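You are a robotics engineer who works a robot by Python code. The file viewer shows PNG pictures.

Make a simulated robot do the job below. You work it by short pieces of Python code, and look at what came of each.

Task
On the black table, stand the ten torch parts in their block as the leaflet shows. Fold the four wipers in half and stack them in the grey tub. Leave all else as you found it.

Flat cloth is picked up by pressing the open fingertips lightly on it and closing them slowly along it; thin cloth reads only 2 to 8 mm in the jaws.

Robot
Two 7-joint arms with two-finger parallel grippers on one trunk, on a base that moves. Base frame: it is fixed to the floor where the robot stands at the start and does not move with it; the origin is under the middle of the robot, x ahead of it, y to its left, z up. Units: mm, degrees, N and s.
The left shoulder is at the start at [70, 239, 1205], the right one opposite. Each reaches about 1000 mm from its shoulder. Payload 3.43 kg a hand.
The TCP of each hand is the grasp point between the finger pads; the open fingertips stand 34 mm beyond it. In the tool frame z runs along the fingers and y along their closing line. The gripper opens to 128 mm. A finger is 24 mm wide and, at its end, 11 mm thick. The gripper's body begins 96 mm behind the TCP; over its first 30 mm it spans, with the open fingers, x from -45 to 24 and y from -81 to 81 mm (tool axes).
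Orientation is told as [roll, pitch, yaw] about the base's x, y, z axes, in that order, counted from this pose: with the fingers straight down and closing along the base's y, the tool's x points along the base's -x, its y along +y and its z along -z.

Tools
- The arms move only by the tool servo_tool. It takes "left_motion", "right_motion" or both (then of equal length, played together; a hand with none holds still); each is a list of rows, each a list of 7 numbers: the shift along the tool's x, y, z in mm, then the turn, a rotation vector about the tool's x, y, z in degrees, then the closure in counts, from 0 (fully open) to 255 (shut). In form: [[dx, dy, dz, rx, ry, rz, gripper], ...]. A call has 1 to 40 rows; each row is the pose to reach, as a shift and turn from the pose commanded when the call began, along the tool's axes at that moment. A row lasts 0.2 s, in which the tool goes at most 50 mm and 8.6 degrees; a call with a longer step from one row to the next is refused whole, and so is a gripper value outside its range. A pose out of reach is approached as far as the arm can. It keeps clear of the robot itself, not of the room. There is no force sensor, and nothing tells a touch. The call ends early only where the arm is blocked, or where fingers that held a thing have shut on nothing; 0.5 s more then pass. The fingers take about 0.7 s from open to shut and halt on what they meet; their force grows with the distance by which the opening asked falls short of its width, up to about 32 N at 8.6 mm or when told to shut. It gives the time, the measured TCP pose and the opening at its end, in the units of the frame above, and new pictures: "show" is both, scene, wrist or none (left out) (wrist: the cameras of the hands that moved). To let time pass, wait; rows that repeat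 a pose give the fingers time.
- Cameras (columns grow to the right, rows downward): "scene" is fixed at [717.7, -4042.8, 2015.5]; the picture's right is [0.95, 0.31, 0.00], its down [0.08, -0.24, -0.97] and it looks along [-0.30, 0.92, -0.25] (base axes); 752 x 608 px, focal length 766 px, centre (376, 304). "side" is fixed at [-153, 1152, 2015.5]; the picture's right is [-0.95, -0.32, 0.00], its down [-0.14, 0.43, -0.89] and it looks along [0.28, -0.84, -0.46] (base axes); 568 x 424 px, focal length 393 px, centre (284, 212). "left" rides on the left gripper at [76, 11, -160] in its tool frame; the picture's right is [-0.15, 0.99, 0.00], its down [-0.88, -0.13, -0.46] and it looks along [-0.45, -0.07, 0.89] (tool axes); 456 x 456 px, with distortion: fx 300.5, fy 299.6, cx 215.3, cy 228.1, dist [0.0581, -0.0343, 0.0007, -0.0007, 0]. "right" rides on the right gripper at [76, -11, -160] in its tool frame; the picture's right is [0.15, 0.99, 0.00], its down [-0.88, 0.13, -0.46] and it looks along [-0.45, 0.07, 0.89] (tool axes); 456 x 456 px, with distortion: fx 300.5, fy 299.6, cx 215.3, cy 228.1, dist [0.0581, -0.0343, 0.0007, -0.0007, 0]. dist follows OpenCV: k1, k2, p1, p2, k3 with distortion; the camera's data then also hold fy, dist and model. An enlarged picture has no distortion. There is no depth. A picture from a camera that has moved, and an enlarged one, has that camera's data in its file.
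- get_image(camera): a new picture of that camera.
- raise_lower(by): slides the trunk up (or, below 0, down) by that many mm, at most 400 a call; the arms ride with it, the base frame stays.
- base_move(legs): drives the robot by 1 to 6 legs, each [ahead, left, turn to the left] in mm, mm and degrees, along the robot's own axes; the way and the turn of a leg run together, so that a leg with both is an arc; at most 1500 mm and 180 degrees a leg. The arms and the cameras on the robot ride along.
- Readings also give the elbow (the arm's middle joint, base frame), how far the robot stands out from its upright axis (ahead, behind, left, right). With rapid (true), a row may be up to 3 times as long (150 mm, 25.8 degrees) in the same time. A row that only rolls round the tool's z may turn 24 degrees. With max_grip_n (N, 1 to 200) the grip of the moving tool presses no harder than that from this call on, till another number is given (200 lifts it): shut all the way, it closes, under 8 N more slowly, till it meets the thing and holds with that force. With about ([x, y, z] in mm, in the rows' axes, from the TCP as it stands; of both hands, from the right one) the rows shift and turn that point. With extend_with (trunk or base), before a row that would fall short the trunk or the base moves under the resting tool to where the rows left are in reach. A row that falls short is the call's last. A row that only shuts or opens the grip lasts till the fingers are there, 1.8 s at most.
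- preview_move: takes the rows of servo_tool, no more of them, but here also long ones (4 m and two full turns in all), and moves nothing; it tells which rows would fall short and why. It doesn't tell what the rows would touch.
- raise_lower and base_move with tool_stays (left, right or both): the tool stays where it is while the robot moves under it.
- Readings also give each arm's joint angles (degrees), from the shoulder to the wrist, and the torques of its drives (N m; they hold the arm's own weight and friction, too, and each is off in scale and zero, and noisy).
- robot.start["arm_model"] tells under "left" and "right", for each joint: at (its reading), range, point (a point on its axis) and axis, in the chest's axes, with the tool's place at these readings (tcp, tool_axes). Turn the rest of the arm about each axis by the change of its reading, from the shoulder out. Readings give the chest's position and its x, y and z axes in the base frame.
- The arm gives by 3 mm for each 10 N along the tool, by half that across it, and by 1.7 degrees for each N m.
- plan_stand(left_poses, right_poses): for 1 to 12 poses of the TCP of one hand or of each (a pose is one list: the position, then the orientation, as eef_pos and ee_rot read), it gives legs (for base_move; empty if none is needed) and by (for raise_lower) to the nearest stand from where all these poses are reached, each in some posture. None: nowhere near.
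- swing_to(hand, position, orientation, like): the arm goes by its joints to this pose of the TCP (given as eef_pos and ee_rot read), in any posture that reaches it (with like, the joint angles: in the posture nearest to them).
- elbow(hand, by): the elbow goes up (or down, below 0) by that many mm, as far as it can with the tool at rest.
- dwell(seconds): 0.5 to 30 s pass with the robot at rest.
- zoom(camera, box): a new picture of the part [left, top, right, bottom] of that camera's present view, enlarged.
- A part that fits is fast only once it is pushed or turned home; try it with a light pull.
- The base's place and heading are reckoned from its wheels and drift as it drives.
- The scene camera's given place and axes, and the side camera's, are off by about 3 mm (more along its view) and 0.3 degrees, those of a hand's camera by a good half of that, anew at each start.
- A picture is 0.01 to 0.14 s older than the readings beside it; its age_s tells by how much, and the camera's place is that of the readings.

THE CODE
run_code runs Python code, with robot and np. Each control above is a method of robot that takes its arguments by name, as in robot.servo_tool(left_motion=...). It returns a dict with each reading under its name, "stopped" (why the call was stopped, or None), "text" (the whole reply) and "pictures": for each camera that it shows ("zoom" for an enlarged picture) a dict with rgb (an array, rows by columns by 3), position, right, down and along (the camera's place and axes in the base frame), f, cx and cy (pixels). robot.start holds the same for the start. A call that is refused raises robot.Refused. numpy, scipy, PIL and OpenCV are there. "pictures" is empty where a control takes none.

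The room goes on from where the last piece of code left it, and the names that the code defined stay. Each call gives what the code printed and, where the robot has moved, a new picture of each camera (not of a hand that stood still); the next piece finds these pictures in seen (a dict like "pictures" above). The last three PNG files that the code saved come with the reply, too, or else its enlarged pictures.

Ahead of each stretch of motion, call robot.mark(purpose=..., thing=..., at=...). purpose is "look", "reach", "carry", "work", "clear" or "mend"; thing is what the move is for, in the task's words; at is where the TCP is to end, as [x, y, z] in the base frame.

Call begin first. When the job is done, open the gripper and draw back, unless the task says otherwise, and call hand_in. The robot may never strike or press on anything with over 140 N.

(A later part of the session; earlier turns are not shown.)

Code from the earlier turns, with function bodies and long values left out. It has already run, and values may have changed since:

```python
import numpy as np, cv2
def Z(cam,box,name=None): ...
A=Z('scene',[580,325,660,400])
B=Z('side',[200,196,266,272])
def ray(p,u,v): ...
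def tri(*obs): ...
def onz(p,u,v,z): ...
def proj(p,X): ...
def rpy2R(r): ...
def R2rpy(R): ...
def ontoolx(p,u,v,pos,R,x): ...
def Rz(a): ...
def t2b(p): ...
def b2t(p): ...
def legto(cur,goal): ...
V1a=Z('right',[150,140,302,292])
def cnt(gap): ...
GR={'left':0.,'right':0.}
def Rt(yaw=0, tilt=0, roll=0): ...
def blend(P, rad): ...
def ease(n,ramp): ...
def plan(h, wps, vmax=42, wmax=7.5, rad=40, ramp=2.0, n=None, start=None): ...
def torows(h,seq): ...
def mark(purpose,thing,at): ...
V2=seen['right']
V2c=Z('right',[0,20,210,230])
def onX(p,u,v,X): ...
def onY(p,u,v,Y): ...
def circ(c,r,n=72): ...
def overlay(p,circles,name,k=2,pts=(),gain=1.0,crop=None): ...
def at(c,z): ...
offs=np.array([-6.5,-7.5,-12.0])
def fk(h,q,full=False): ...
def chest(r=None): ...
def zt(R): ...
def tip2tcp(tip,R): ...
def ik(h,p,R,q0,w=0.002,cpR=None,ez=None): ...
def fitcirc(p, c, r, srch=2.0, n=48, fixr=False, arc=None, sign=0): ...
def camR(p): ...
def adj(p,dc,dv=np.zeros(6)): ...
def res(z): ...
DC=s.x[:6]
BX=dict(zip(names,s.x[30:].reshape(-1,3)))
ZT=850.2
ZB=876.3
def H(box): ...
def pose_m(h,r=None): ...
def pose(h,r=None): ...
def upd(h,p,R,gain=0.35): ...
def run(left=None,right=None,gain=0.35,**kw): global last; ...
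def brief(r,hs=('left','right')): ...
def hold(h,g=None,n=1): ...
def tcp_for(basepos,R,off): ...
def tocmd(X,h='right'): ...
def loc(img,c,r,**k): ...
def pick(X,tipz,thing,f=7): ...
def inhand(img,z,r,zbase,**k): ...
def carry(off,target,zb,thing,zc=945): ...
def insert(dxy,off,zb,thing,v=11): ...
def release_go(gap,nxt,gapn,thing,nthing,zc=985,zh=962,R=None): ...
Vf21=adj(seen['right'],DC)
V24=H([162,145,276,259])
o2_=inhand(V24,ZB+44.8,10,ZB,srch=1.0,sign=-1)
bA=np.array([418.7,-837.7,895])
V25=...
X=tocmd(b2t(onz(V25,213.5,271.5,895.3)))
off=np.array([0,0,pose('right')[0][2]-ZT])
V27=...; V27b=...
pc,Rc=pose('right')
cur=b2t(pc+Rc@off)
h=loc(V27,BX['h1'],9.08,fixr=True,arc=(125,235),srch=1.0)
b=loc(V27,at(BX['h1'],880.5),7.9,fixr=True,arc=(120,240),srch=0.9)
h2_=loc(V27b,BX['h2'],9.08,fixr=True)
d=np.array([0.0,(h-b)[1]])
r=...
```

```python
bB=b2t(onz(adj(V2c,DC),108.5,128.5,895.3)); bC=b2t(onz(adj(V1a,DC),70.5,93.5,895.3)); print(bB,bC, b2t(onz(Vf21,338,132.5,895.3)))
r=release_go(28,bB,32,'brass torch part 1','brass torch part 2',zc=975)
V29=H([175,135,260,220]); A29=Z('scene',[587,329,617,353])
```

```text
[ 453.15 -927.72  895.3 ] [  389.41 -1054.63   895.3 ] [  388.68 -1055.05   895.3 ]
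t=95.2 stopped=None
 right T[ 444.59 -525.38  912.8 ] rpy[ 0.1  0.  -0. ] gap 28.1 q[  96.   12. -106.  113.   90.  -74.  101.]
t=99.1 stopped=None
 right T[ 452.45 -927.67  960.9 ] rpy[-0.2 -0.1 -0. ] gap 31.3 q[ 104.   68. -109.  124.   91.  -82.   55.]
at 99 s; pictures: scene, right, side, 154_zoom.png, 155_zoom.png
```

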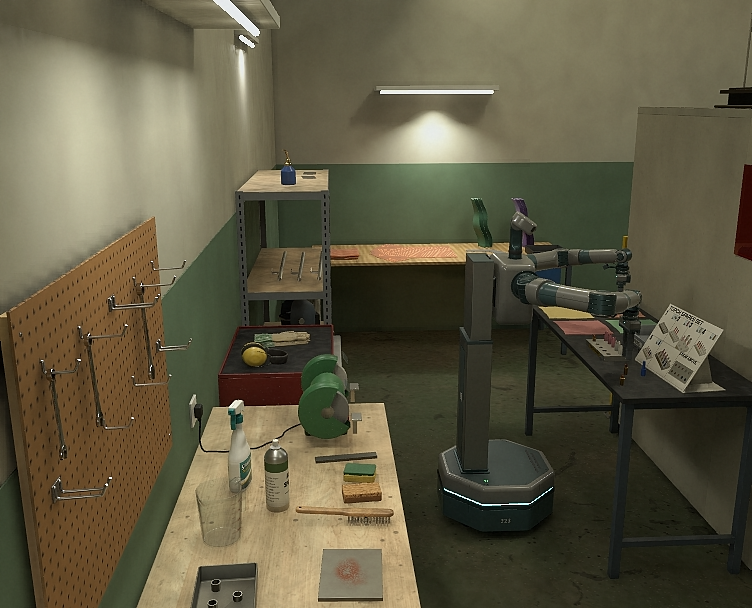

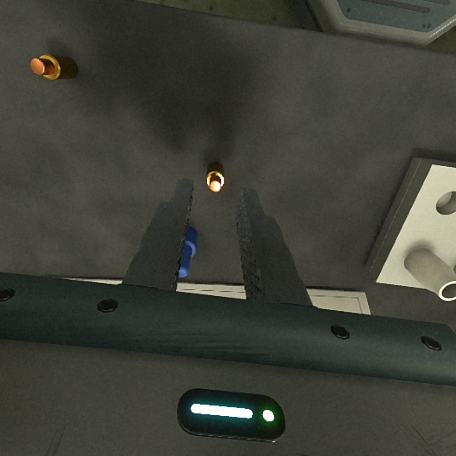

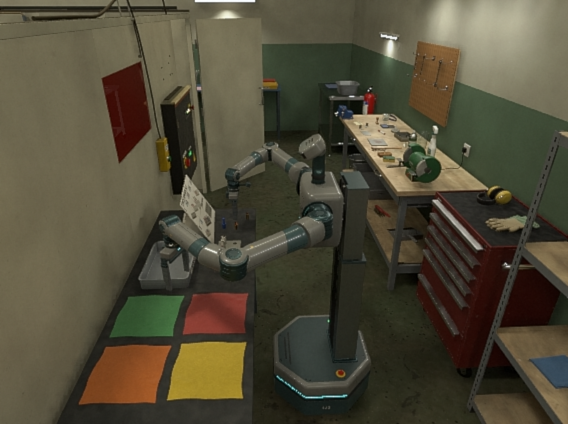

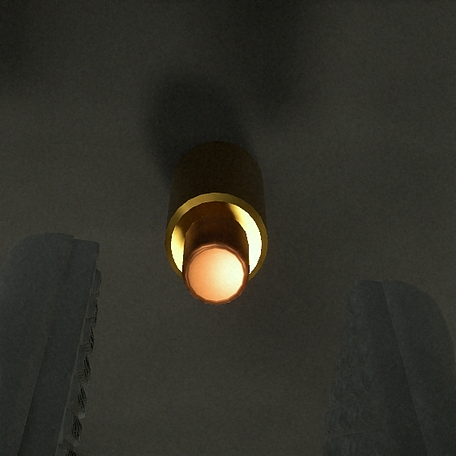

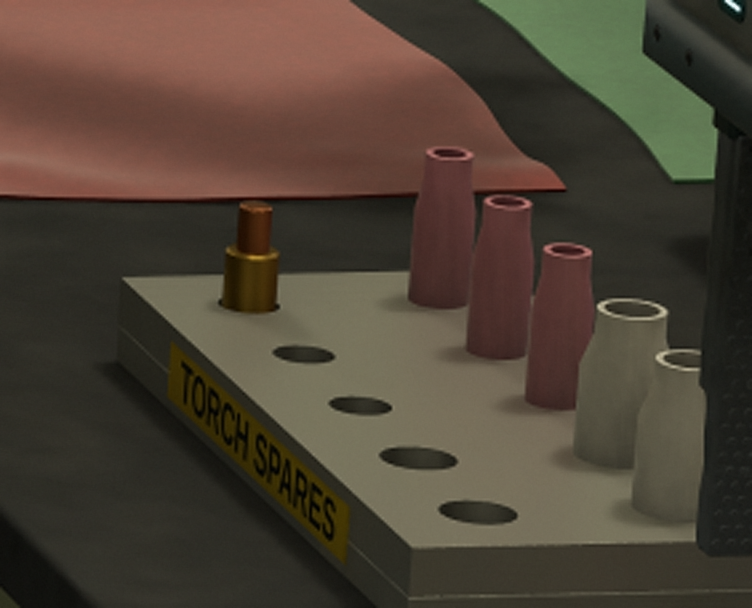

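```python
def overhole(key,rh,rp,box):
    global Vh,Ah
    Vh=H([175,150,260,235]); Ah=Z('scene',box)
    pc,Rc=pose('right'); cur=b2t(pc+Rc@off)
    h=loc(Vh,BX[key]+[0.4,0,0],rh,fixr=True,arc=(125,235),srch=1.2)
    b=loc(Vh,at(b2t(pose_m('right')[0]),cur[2]-0.5),rp,fixr=True,arc=(120,240),srch=0.9)
    print('cur',cur,'hole-part',h-b); return cur,(h-b)[:2]
X=tocmd(b2t(onz(V29,216.5,274.5,895.3))); print(X)
r=pick(X,ZT+18.5,'brass torch part 2')
off=np.array([0,0,pose('right')[0][2]-ZT])
if 14<r['right_finger_gap']<17:
    r=carry(off,BX['h2'],ZB+5,'brass torch part 2',zc=925)
    cur,d=overhole('h2',9.08,7.9,[587,329,617,353])
```

```text
[ 453.46 -927.43  896.01]
t=100.6 stopped=None
 right T[ 453.21 -927.11  902.1 ] rpy[ 0.3  0.  -0. ] gap 31.3 q[  98.   67. -112.  122.   85.  -76.   55.]
t=102.1 stopped=None
 right T[ 453.27 -927.24  901.9 ] rpy[0.4 0.2 0.1] gap 15.1 q[  98.   67. -112.  122.   85.  -76.   55.]
t=105.8 stopped=None
 right T[ 444.88 -574.18  933.1 ] rpy[0. 0. 0.] gap 15.1 q[  98.   18. -106.  118.   91.  -75.   98.]
fit [ 444.96 -574.66  876.3 ] 9.08 0.03 47 -> [ 444.65 -575.03  876.59]
fit [ 444.77 -574.21  880.64] 7.9 0.03 48 -> [ 444.46 -574.58  880.93]
cur [ 444.57 -574.54  881.14] hole-part [ 0.19 -0.45 -4.35]
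at 106 s; pictures: scene, right, side, 161_zoom.png, 162_zoom.png
```

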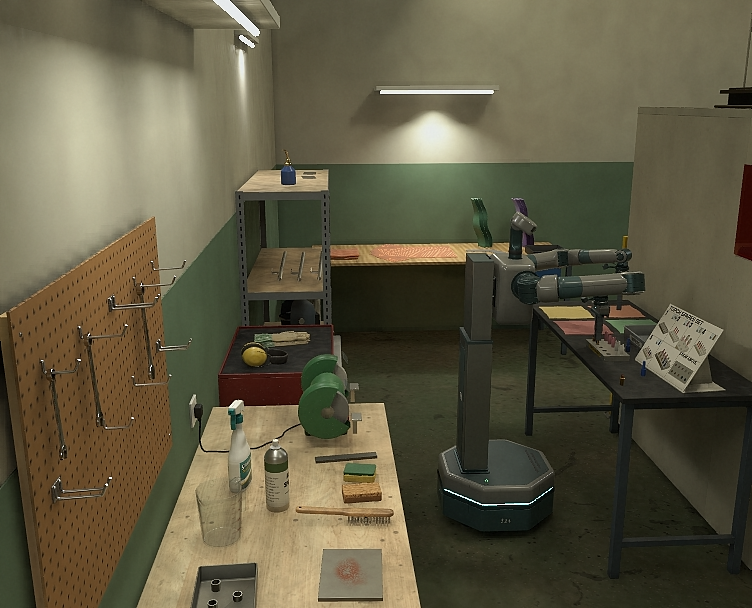

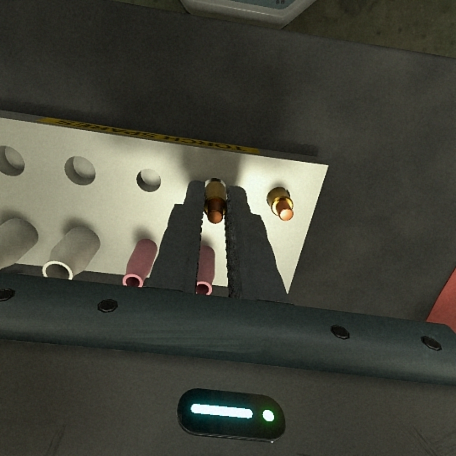

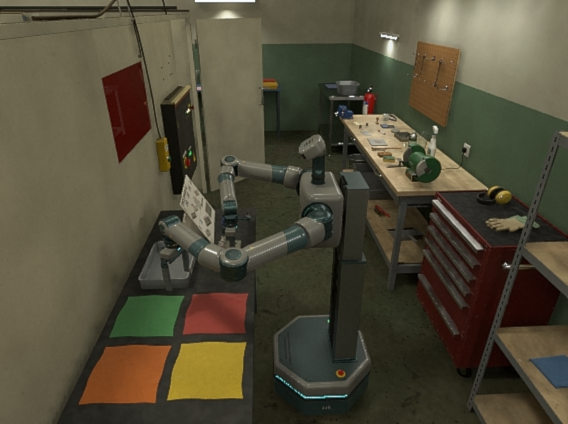

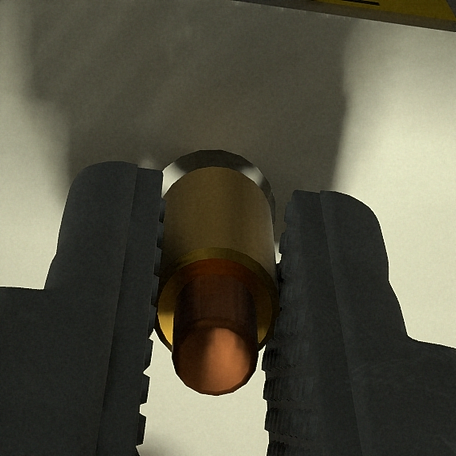

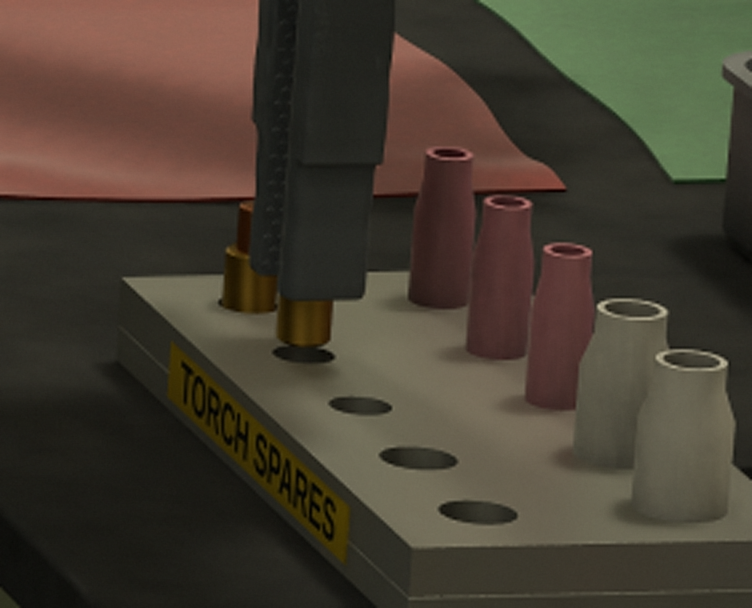

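```python
def slip(a,b,box=(175,310,255,400)):
    ga=cv2.cvtColor(a['rgb'],cv2.COLOR_RGB2GRAY); gb=cv2.cvtColor(b['rgb'],cv2.COLOR_RGB2GRAY)
    t=ga[box[1]:box[3],box[0]:box[2]]; m=cv2.matchTemplate(gb,t,cv2.TM_CCOEFF_NORMED); _,s,_,l=cv2.minMaxLoc(m)
    d=np.array(l)-box[:2]; print('slip px',d,round(s,2)); return np.abs(d).max()
r=insert([0,d[1]],off,cur[2]-20.2,'brass torch part 2',v=8)
V30=H([175,150,260,235])
if slip(Vh,V30)<=4:
    r=release_go(28,bC,32,'brass torch part 2','brass torch part 3',zc=975)
    V31=H([175,135,260,220]); A31=Z('scene',[587,329,617,353])
```

```text
t=107.0 stopped=None
 right T[ 445.09 -575.55  913.9 ] rpy[-0.1  0.  -0. ] gap 15.1 q[  97.   18. -107.  118.   88.  -74.   99.]
slip px [0 0] 1.0
t=107.6 stopped=None
 right T[ 445.14 -575.68  913.  ] rpy[-0.1  0.1  0. ] gap 28.1 q[  96.   18. -107.  118.   88.  -74.   99.]
t=111.9 stopped=None
 right T[  388.89 -1054.     961.6 ] rpy[ 0.3  0.  -0. ] gap 31.3 q[ 105.   88. -107.  123.   90.  -88.   35.]
at 112 s; pictures: scene, right, side, 165_zoom.png, 169_zoom.png, 170_zoom.png
```

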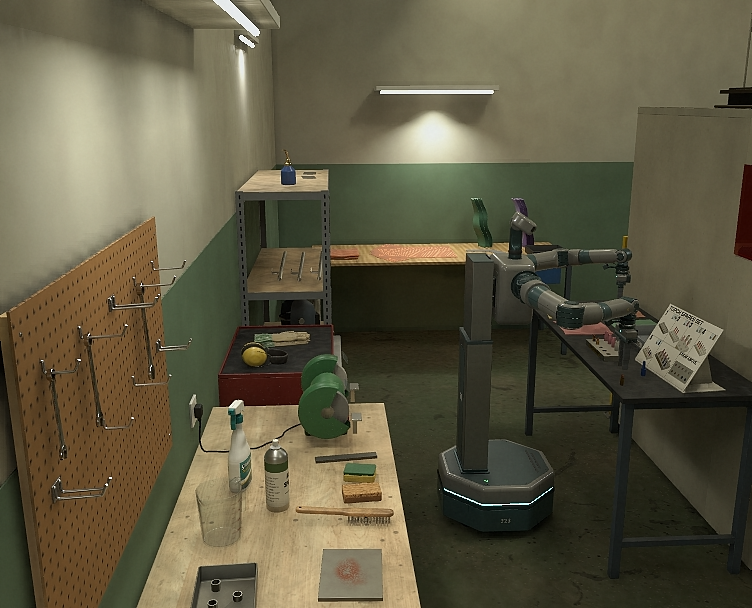

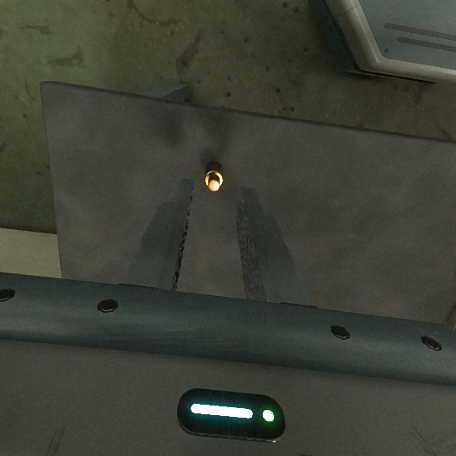

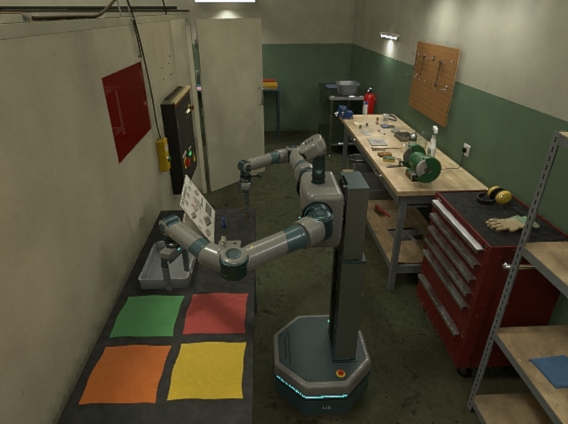

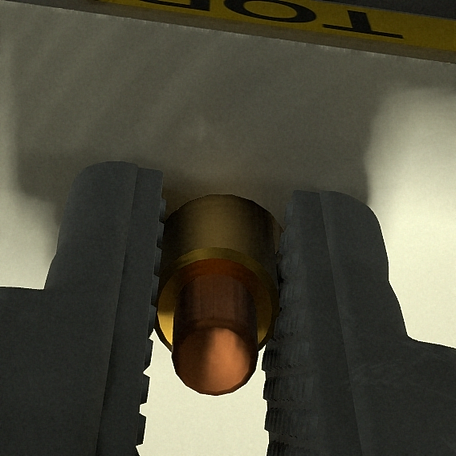

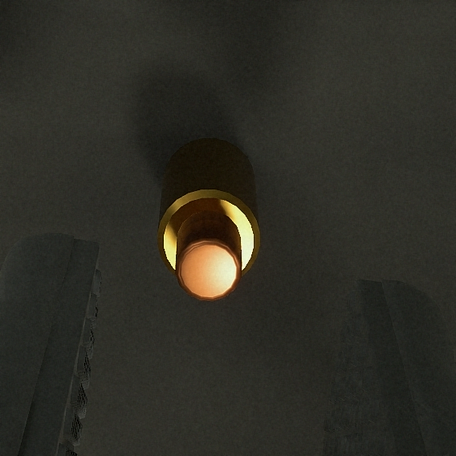

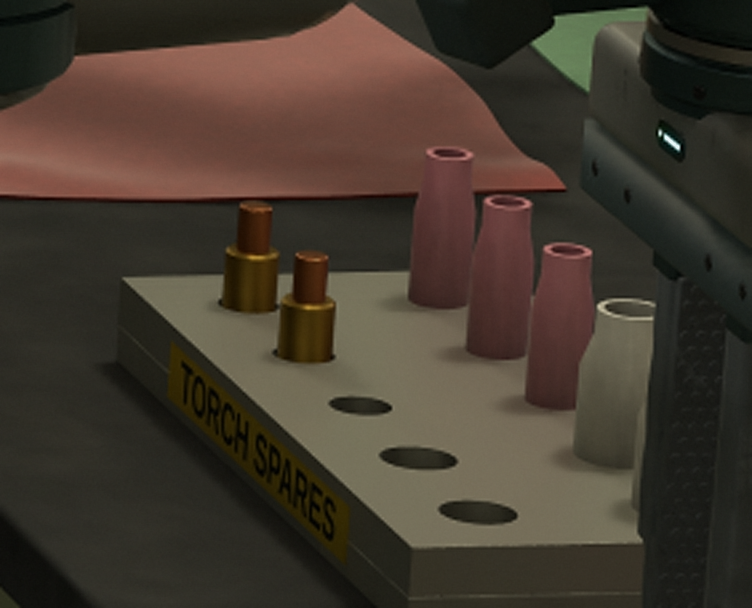

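```python
X=tocmd(b2t(onz(V31,209,270.5,895.3))); print(X)
r=pick(X,ZT+18.5,'brass torch part 3')
off=np.array([0,0,pose('right')[0][2]-ZT])
if 14<r['right_finger_gap']<17:
    r=carry(off,BX['h3'],ZB+5,'brass torch part 3',zc=925)
    cur,d=overhole('h3',9.08,7.9,[587,329,617,353])
```

```text
[  389.54 -1055.14   895.56]
t=113.1 stopped=None
 right T[  388.69 -1054.78   902.4 ] rpy[0.3 0.1 0. ] gap 31.3 q[  98.   87. -110.  122.   84.  -80.   36.]
t=114.8 stopped=None
 right T[  388.26 -1054.5    902.4 ] rpy[-0.1 -0.2 -0.1] gap 15.1 q[  98.   87. -110.  122.   84.  -80.   36.]
t=118.8 stopped=None
 right T[ 445.39 -624.35  933.  ] rpy[-0.1 -0.1 -0.1] gap 15.1 q[  98.   26. -106.  122.   89.  -76.   96.]
fit [ 445.23 -624.81  876.3 ] 9.08 0.03 48 -> [ 444.77 -625.02  876.75]
fit [ 446.13 -624.59  880.56] 7.9 0.03 47 -> [ 445.67 -624.8   881.01]
cur [ 445.02 -624.65  881.06] hole-part [-0.9  -0.22 -4.26]
at 119 s; pictures: scene, right, side, 176_zoom.png, 177_zoom.png
```

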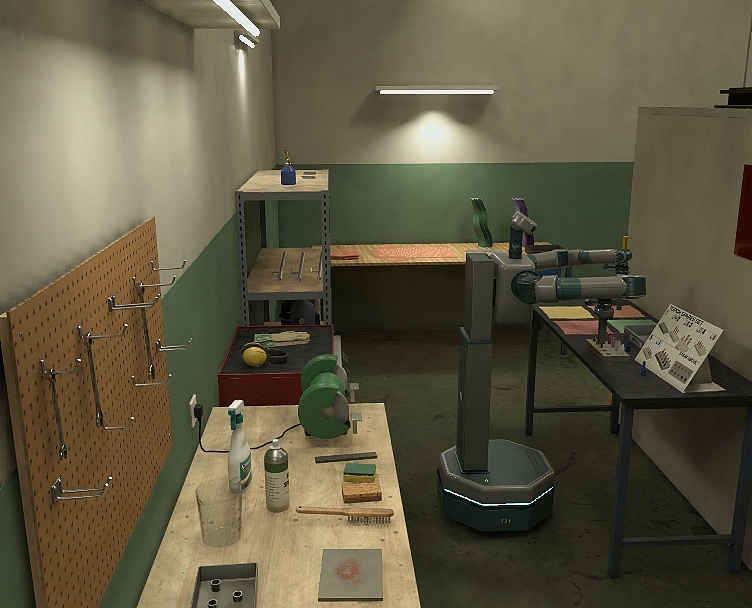

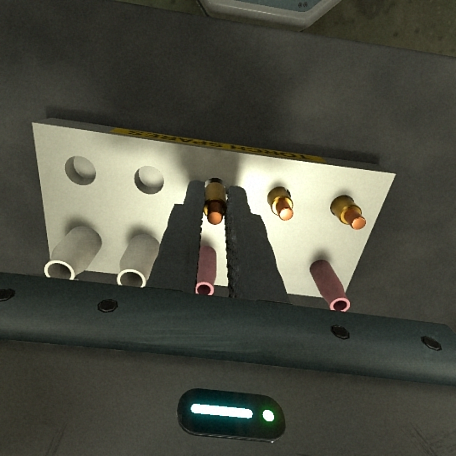

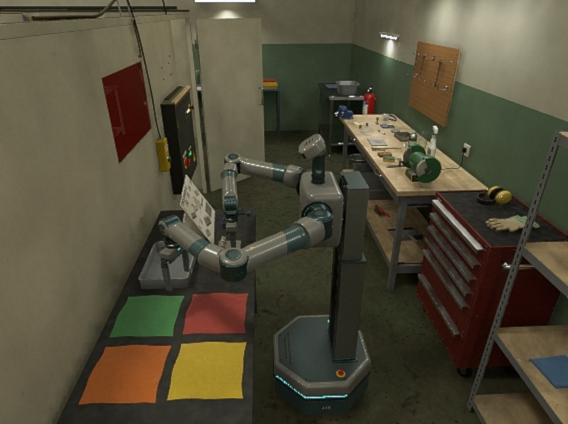

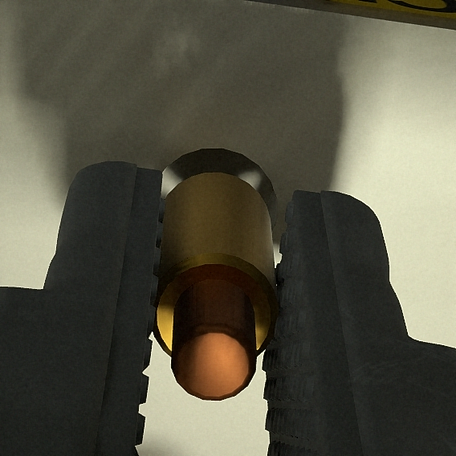

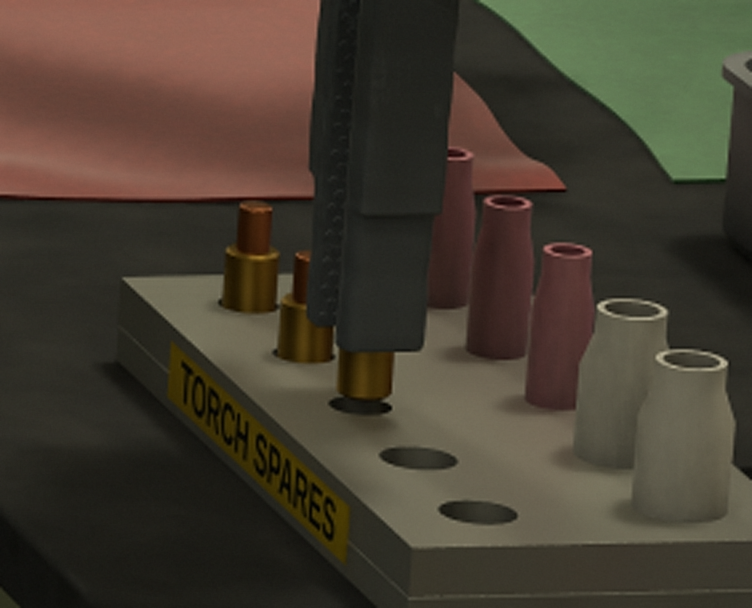

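```python
def insert(dxy,off,zb,thing,v=11,first=2.0):
    pc,Rc=pose('right'); p=b2t(pc); cur=b2t(pc+Rc@off)
    dst=p+[dxy[0],dxy[1],zb-cur[2]]; mark('carry',thing,dst)
    seq=[(t2b(at(dst,p[2]-first)),Rt(),GR['right'])]
    seq+=plan('right',[(dst,Rt(),None)],vmax=v,ramp=1.5,start=seq[0])
    return run(right=seq,gain=0.2)
uA,e=tri((A,447,106),(B,139,294)); print(b2t(uA)+offs)
uB=b2t(onz(adj(V2c,DC),44,355.5,916.3)); print(uB)
uA=b2t(onz(adj(V2,DC),419.5,297.5,916.3)); print(uA)
r=insert([-1.1,-0.2],off,cur[2]-20.2,'brass torch part 3',v=8)
V32=H([175,150,260,235])
if slip(Vh,V32)<=4:
    r=release_go(28,uA,35,'brass torch part 3','blue torch cap 1',zc=985,zh=968)
    V33=H([170,135,270,235]); A33=Z('scene',[590,322,640,362])
```

```text
[ 581.63 -615.19  916.56]
[ 524.41 -945.71  916.3 ]
[ 580.84 -614.26  916.3 ]
t=120.1 stopped=None
 right T[ 444.48 -625.28  914.3 ] rpy[-0.2 -0.1 -0.1] gap 15.1 q[  97.   25. -108.  122.   87.  -74.   96.]
slip px [0 0] 0.99
t=121.0 stopped=None
 right T[ 444.55 -625.63  912.2 ] rpy[-0.2  0.  -0.1] gap 28.4 q[  96.   25. -108.  122.   87.  -74.   96.]
t=123.0 stopped=None
 right T[ 581.09 -614.66  967.3 ] rpy[-0.3  0.1 -0.1] gap 35.3 q[  99.   21. -104.   96.   97.  -79.   73.]
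at 123 s; pictures: scene, right, side, 180_zoom.png, 184_zoom.png, 185_zoom.png
```

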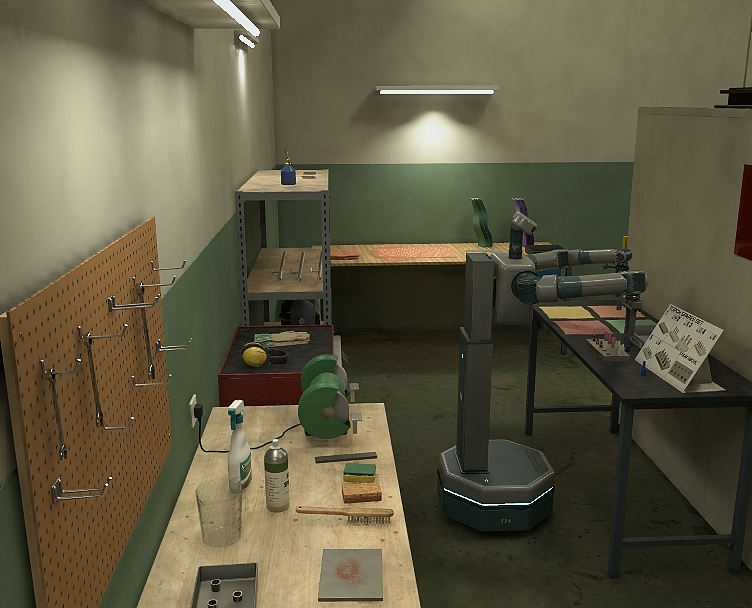

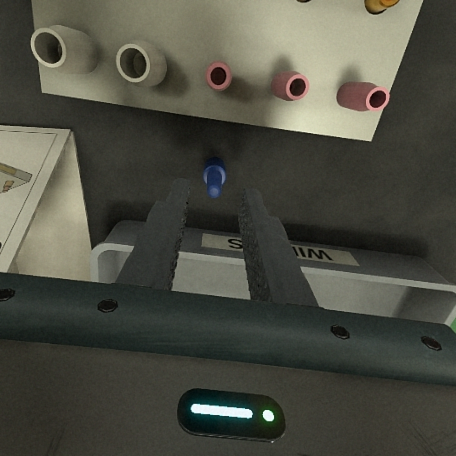

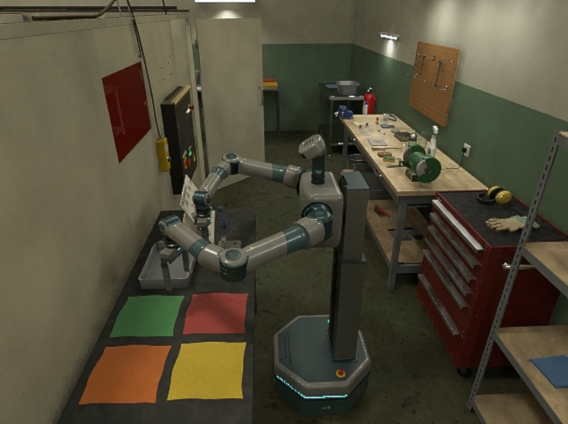

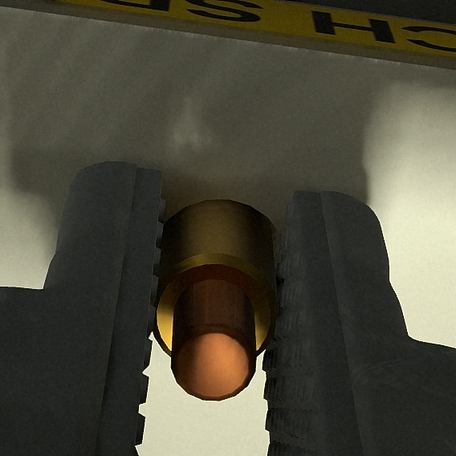

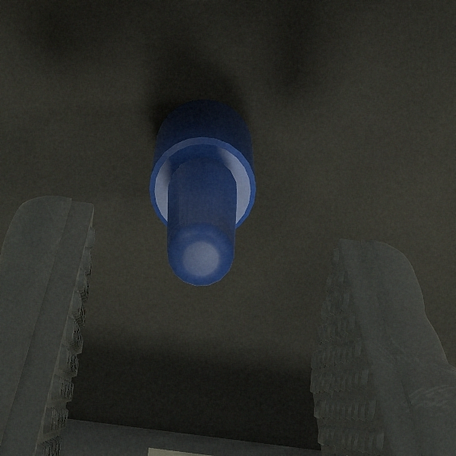

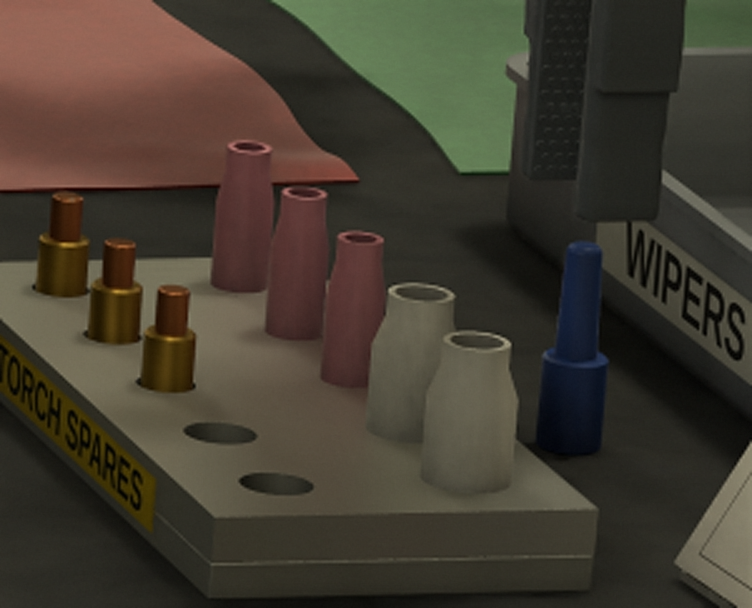

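```python
X0=b2t(onz(V33,200.5,258,916.3)); print(X0, onX(V33,204,100,X0[0]-9.7), onX(V33,203,138,X0[0]-10))
X=tocmd(X0); print(X)
r=pick(X,ZT+18,'blue torch cap 1')
off=np.array([0,0,pose('right')[0][2]-ZT])
if 18<r['right_finger_gap']<21:
    r=carry(off,BX['h4'],ZB+5,'blue torch cap 1',zc=955)
    cur,d=overhole('h4',11.05,9.9,[590,332,620,356])
```

```text
[ 580.94 -615.55  916.3 ] [ 571.24 -616.88  849.85] [ 570.94 -616.89  879.95]
[ 580.83 -615.12  916.75]
t=124.5 stopped=None
 right T[ 581.56 -615.38  901.2 ] rpy[ 0.2  0.  -0.1] gap 35.3 q[  94.   21. -106.   95.   92.  -75.   74.]
t=126.1 stopped=None
 right T[ 581.52 -614.93  901.7 ] rpy[-0.   0.2 -0.1] gap 19.4 q[  94.   21. -106.   95.   92.  -75.   74.]
t=128.5 stopped=None
 right T[ 444.81 -675.6   932.5 ] rpy[ 0.   0.  -0.1] gap 19.4 q[  99.   33. -107.  126.   89.  -76.   92.]
fit [ 445.51 -674.62  876.3 ] 11.05 0.03 48 -> [ 445.69 -674.05  876.65]
fit [ 444.53 -675.4   880.61] 9.9 0.03 48 -> [ 444.71 -674.83  880.96]
cur [ 444.99 -675.03  881.11] hole-part [ 0.98  0.78 -4.31]
at 128 s; pictures: scene, right, side, 191_zoom.png, 192_zoom.png
```

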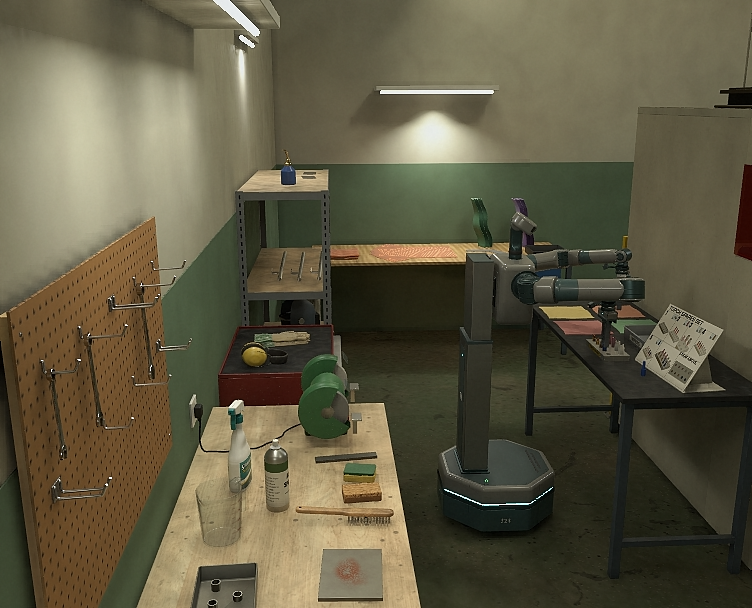

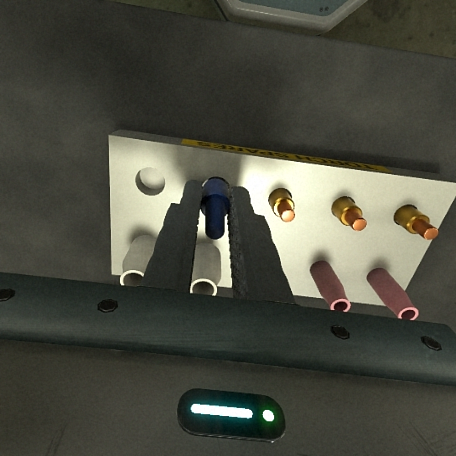

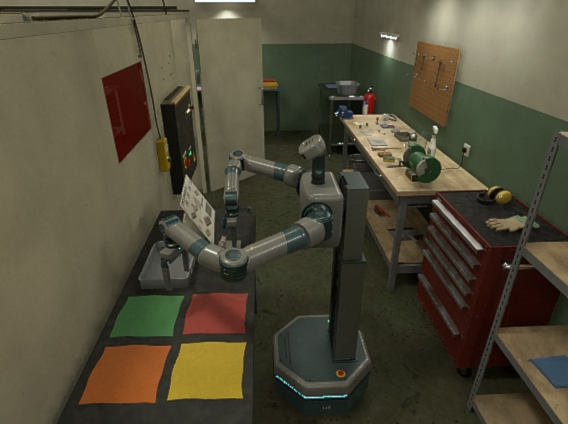

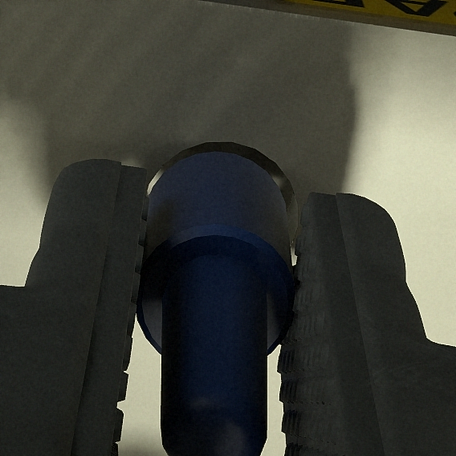

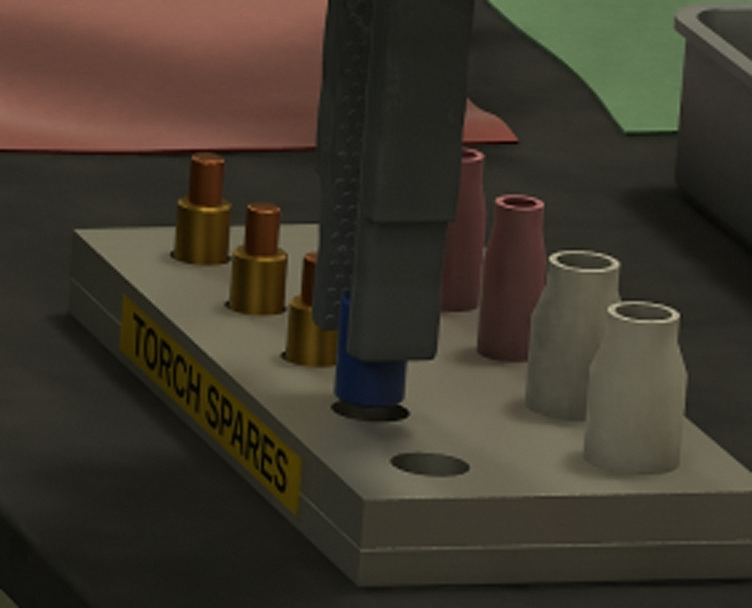

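```python
r=insert([0.8,0.7],off,cur[2]-20.1,'blue torch cap 1',v=8)
V34=H([175,150,260,235])
if slip(Vh,V34,(165,225,275,440))<=4:
    r=release_go(31,uB,35,'blue torch cap 1','blue torch cap 2',zc=990,zh=968)
    V35=H([170,135,270,235]); A35=Z('scene',[590,322,640,362])
```

```text
t=129.9 stopped=None
 right T[ 446.28 -674.36  913.6 ] rpy[ 0.1 -0.1 -0.1] gap 19.4 q[  97.   33. -108.  125.   86.  -75.   92.]
slip px [0 0] 0.99
t=131.0 stopped=None
 right T[ 445.54 -674.6   912.5 ] rpy[ 0.   0.  -0.1] gap 31.3 q[  97.   33. -108.  125.   86.  -75.   92.]
t=134.4 stopped=None
 right T[ 525.1  -944.23  966.9 ] rpy[ 0.1 -0.1  0. ] gap 34.2 q[ 103.   62. -108.  110.   94.  -82.   46.]
at 134 s; pictures: scene, right, side, 195_zoom.png, 199_zoom.png, 200_zoom.png
```

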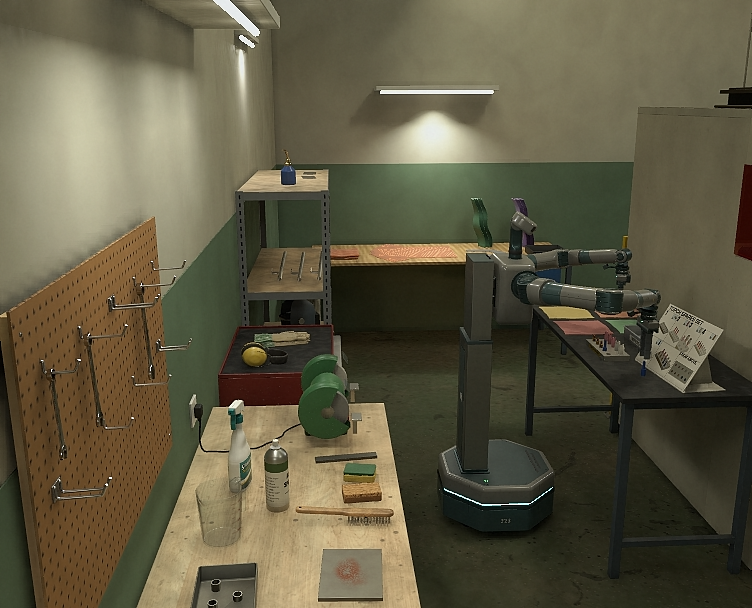

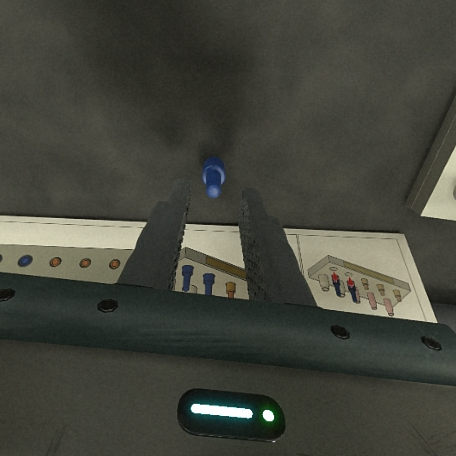

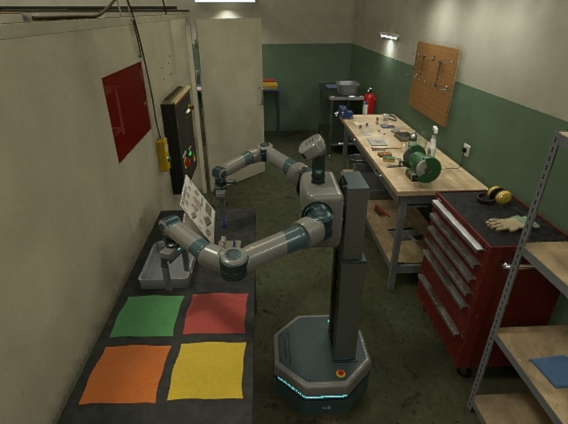

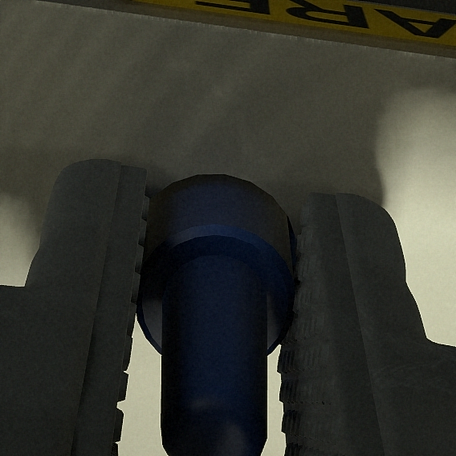

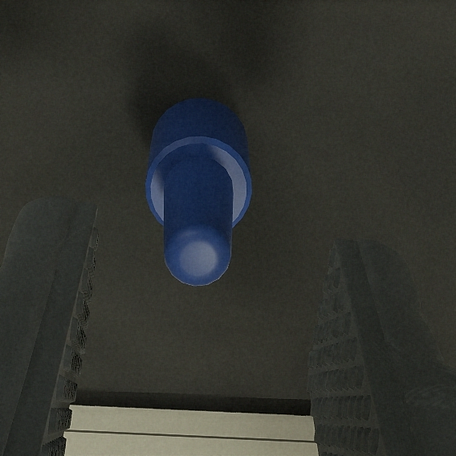

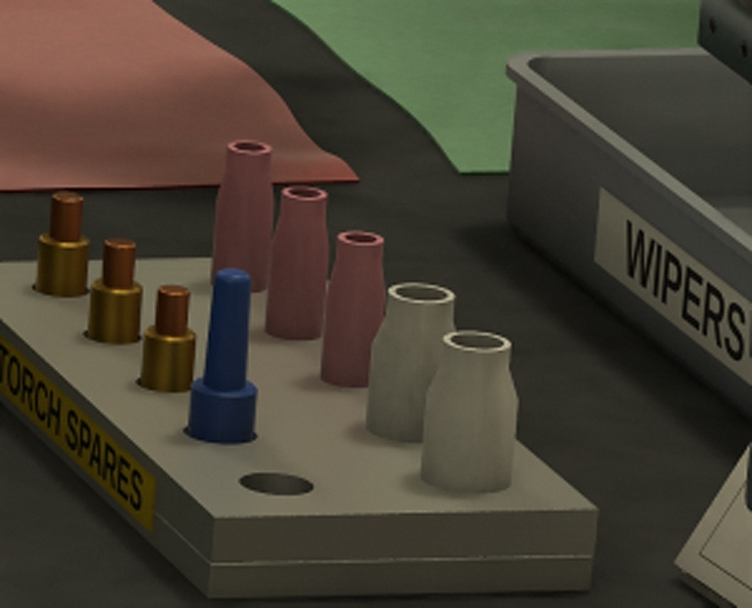

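```python
X=tocmd(b2t(onz(V35,197,257.5,916.3))); print(X)
r=pick(X,ZT+18,'blue torch cap 2')
off=np.array([0,0,pose('right')[0][2]-ZT])
if 18<r['right_finger_gap']<21:
    r=carry(off,BX['h5']+[0.3,0,0],ZB+5,'blue torch cap 2',zc=925)
    cur,d=overhole('h5',11.05,9.9,[590,332,620,356])
```

```text
[ 524.37 -946.59  917.02]
t=136.1 stopped=None
 right T[ 524.67 -946.1   901.5 ] rpy[ 0.2 -0.1 -0. ] gap 34.2 q[  96.   62. -110.  108.   88.  -75.   46.]
t=137.5 stopped=None
 right T[ 524.8  -946.59  901.8 ] rpy[0.3 0.1 0. ] gap 19.1 q[  96.   62. -110.  108.   88.  -75.   46.]
t=139.9 stopped=None
 right T[ 445.5  -724.24  932.7 ] rpy[-0.2  0.1 -0. ] gap 19.1 q[  98.   40. -107.  127.   88.  -77.   86.]
fit [ 445.58 -724.69  876.3 ] 11.05 0.03 48 -> [ 445.79 -724.88  876.56]
fit [ 445.42 -724.43  880.66] 9.9 0.03 47 -> [ 445.63 -724.63  880.92]
cur [ 445.62 -724.62  881.16] hole-part [ 0.16 -0.24 -4.36]
at 140 s; pictures: scene, right, side, 206_zoom.png, 207_zoom.png
```

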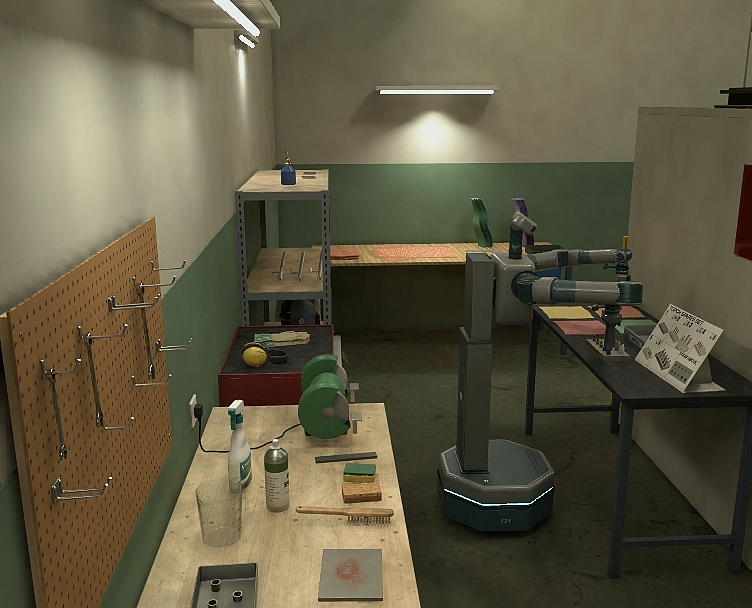

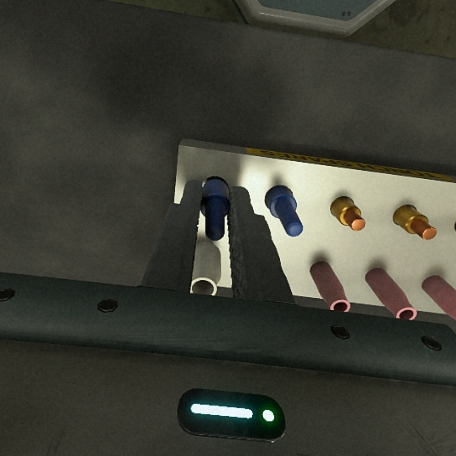

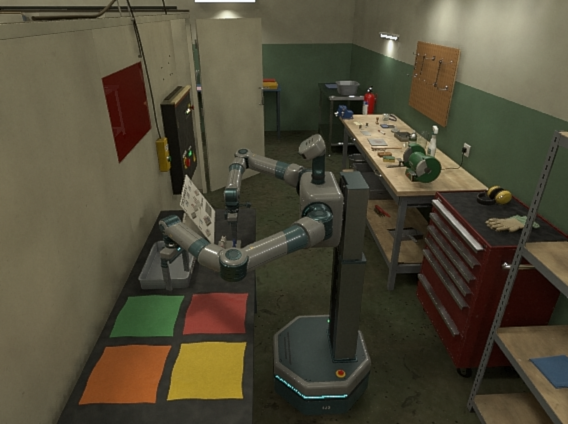

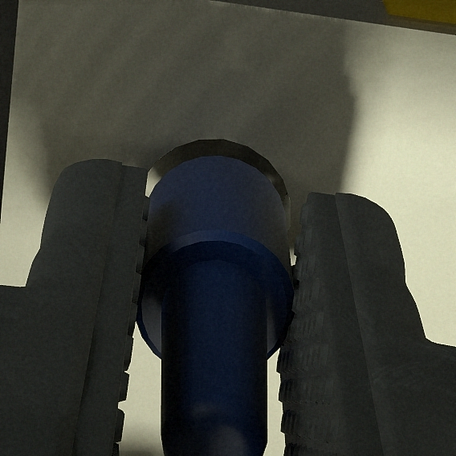

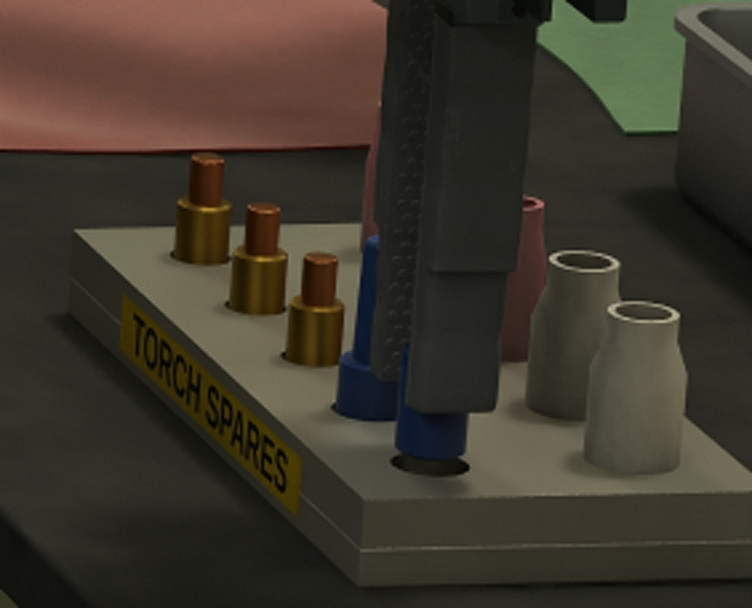

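```python
r=insert([0,-0.2],off,cur[2]-20.1,'blue torch cap 2',v=8)
V36=H([175,150,260,235])
if slip(Vh,V36,(165,225,275,440))<=4:
    p=b2t(pose('right')[0]); mark('clear','blue torch cap 2',at(p,1000))
    r=run(right=hold('right',cnt(31)),gain=0.1)
    C2=Z('side',[60,225,280,424]); G2=Z('side',[120,225,220,305])
```

```text
t=141.4 stopped=None
 right T[ 445.56 -724.37  913.8 ] rpy[-0.2  0.1 -0. ] gap 19.1 q[  96.   40. -108.  127.   86.  -76.   87.]
slip px [0 0] 0.99
t=142.5 stopped=None
 right T[ 445.67 -724.09  912.9 ] rpy[-0.2  0.2 -0. ] gap 31.0 q[  96.   40. -108.  127.   85.  -76.   87.]
at 143 s; pictures: scene, right, side, 210_zoom.png, 212_zoom.png, 213_zoom.png
```

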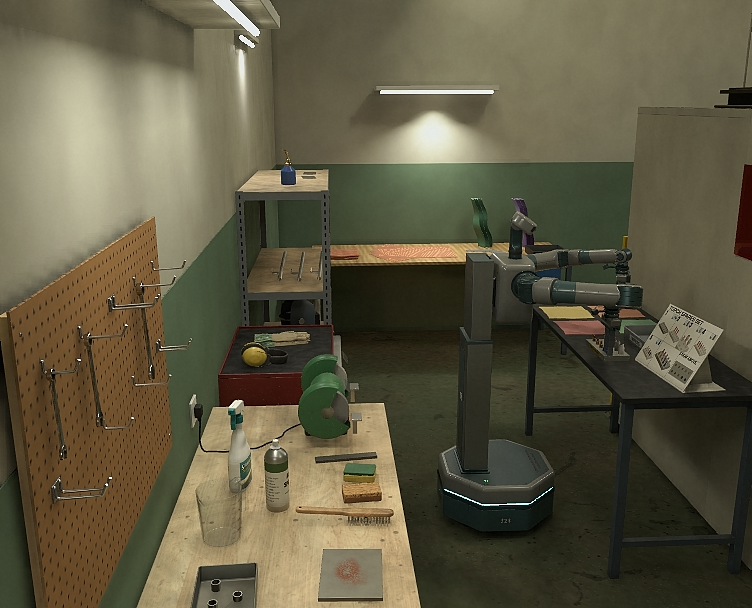

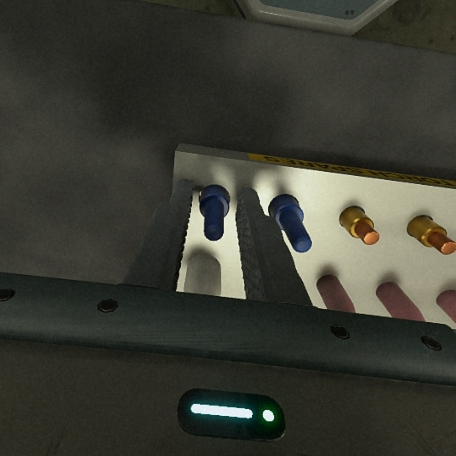

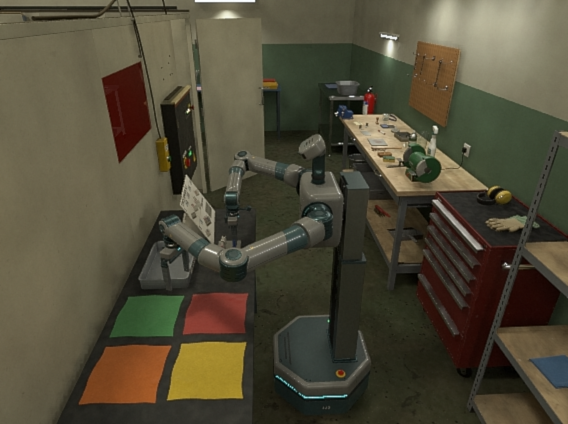

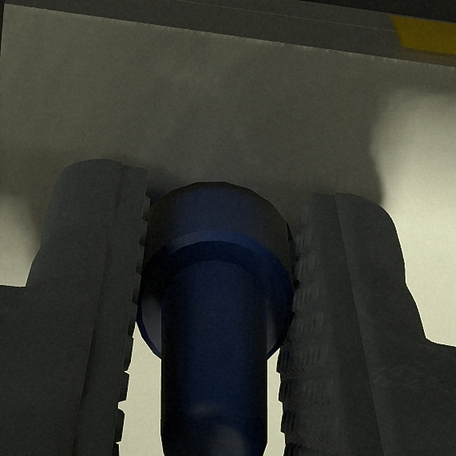

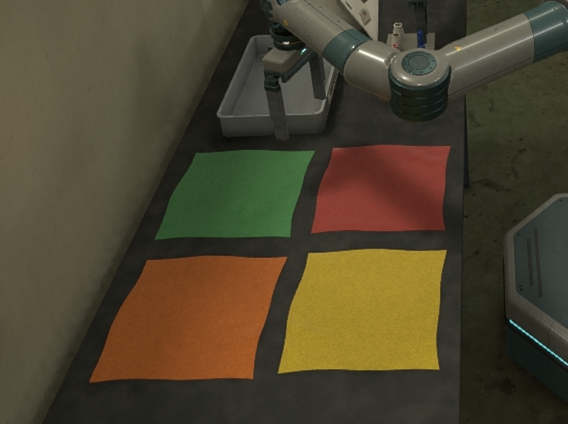

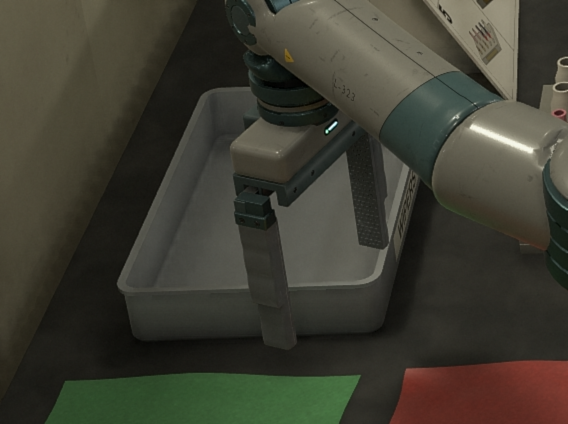

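```python
KN={**{k:BX[k] for k in ('h1','h2','h3','h4','h5')},**{k+'top':BX[k] for k in ('p1','p2','p3','p4','p5')},
'pinkA':[515,-801.8,897],'pinkB':[503.1,-895.7,897],'pinkC':[519.8,-1049.9,897],'whiteA':[383.6,-939.1,895],'whiteB':[440,-1137.4,895],'brassA':[418.8,-838,895.3],'brassB':[453.3,-927.5,895.3],'brassC':[389.3,-1055,895.3],'blueA':[581,-615.3,916.3],'blueB':[524.5,-946.2,916.3]}
Ln=robot.get_image(camera='left')['pictures']['left']
La=Z('left',[120,110,234,224]); Lb=Z('left',[342,0,456,114])
D2=Z('scene',[520,280,680,370])
```

```text
at 143 s; pictures: 216_zoom.png, 217_zoom.png, 218_zoom.png
```

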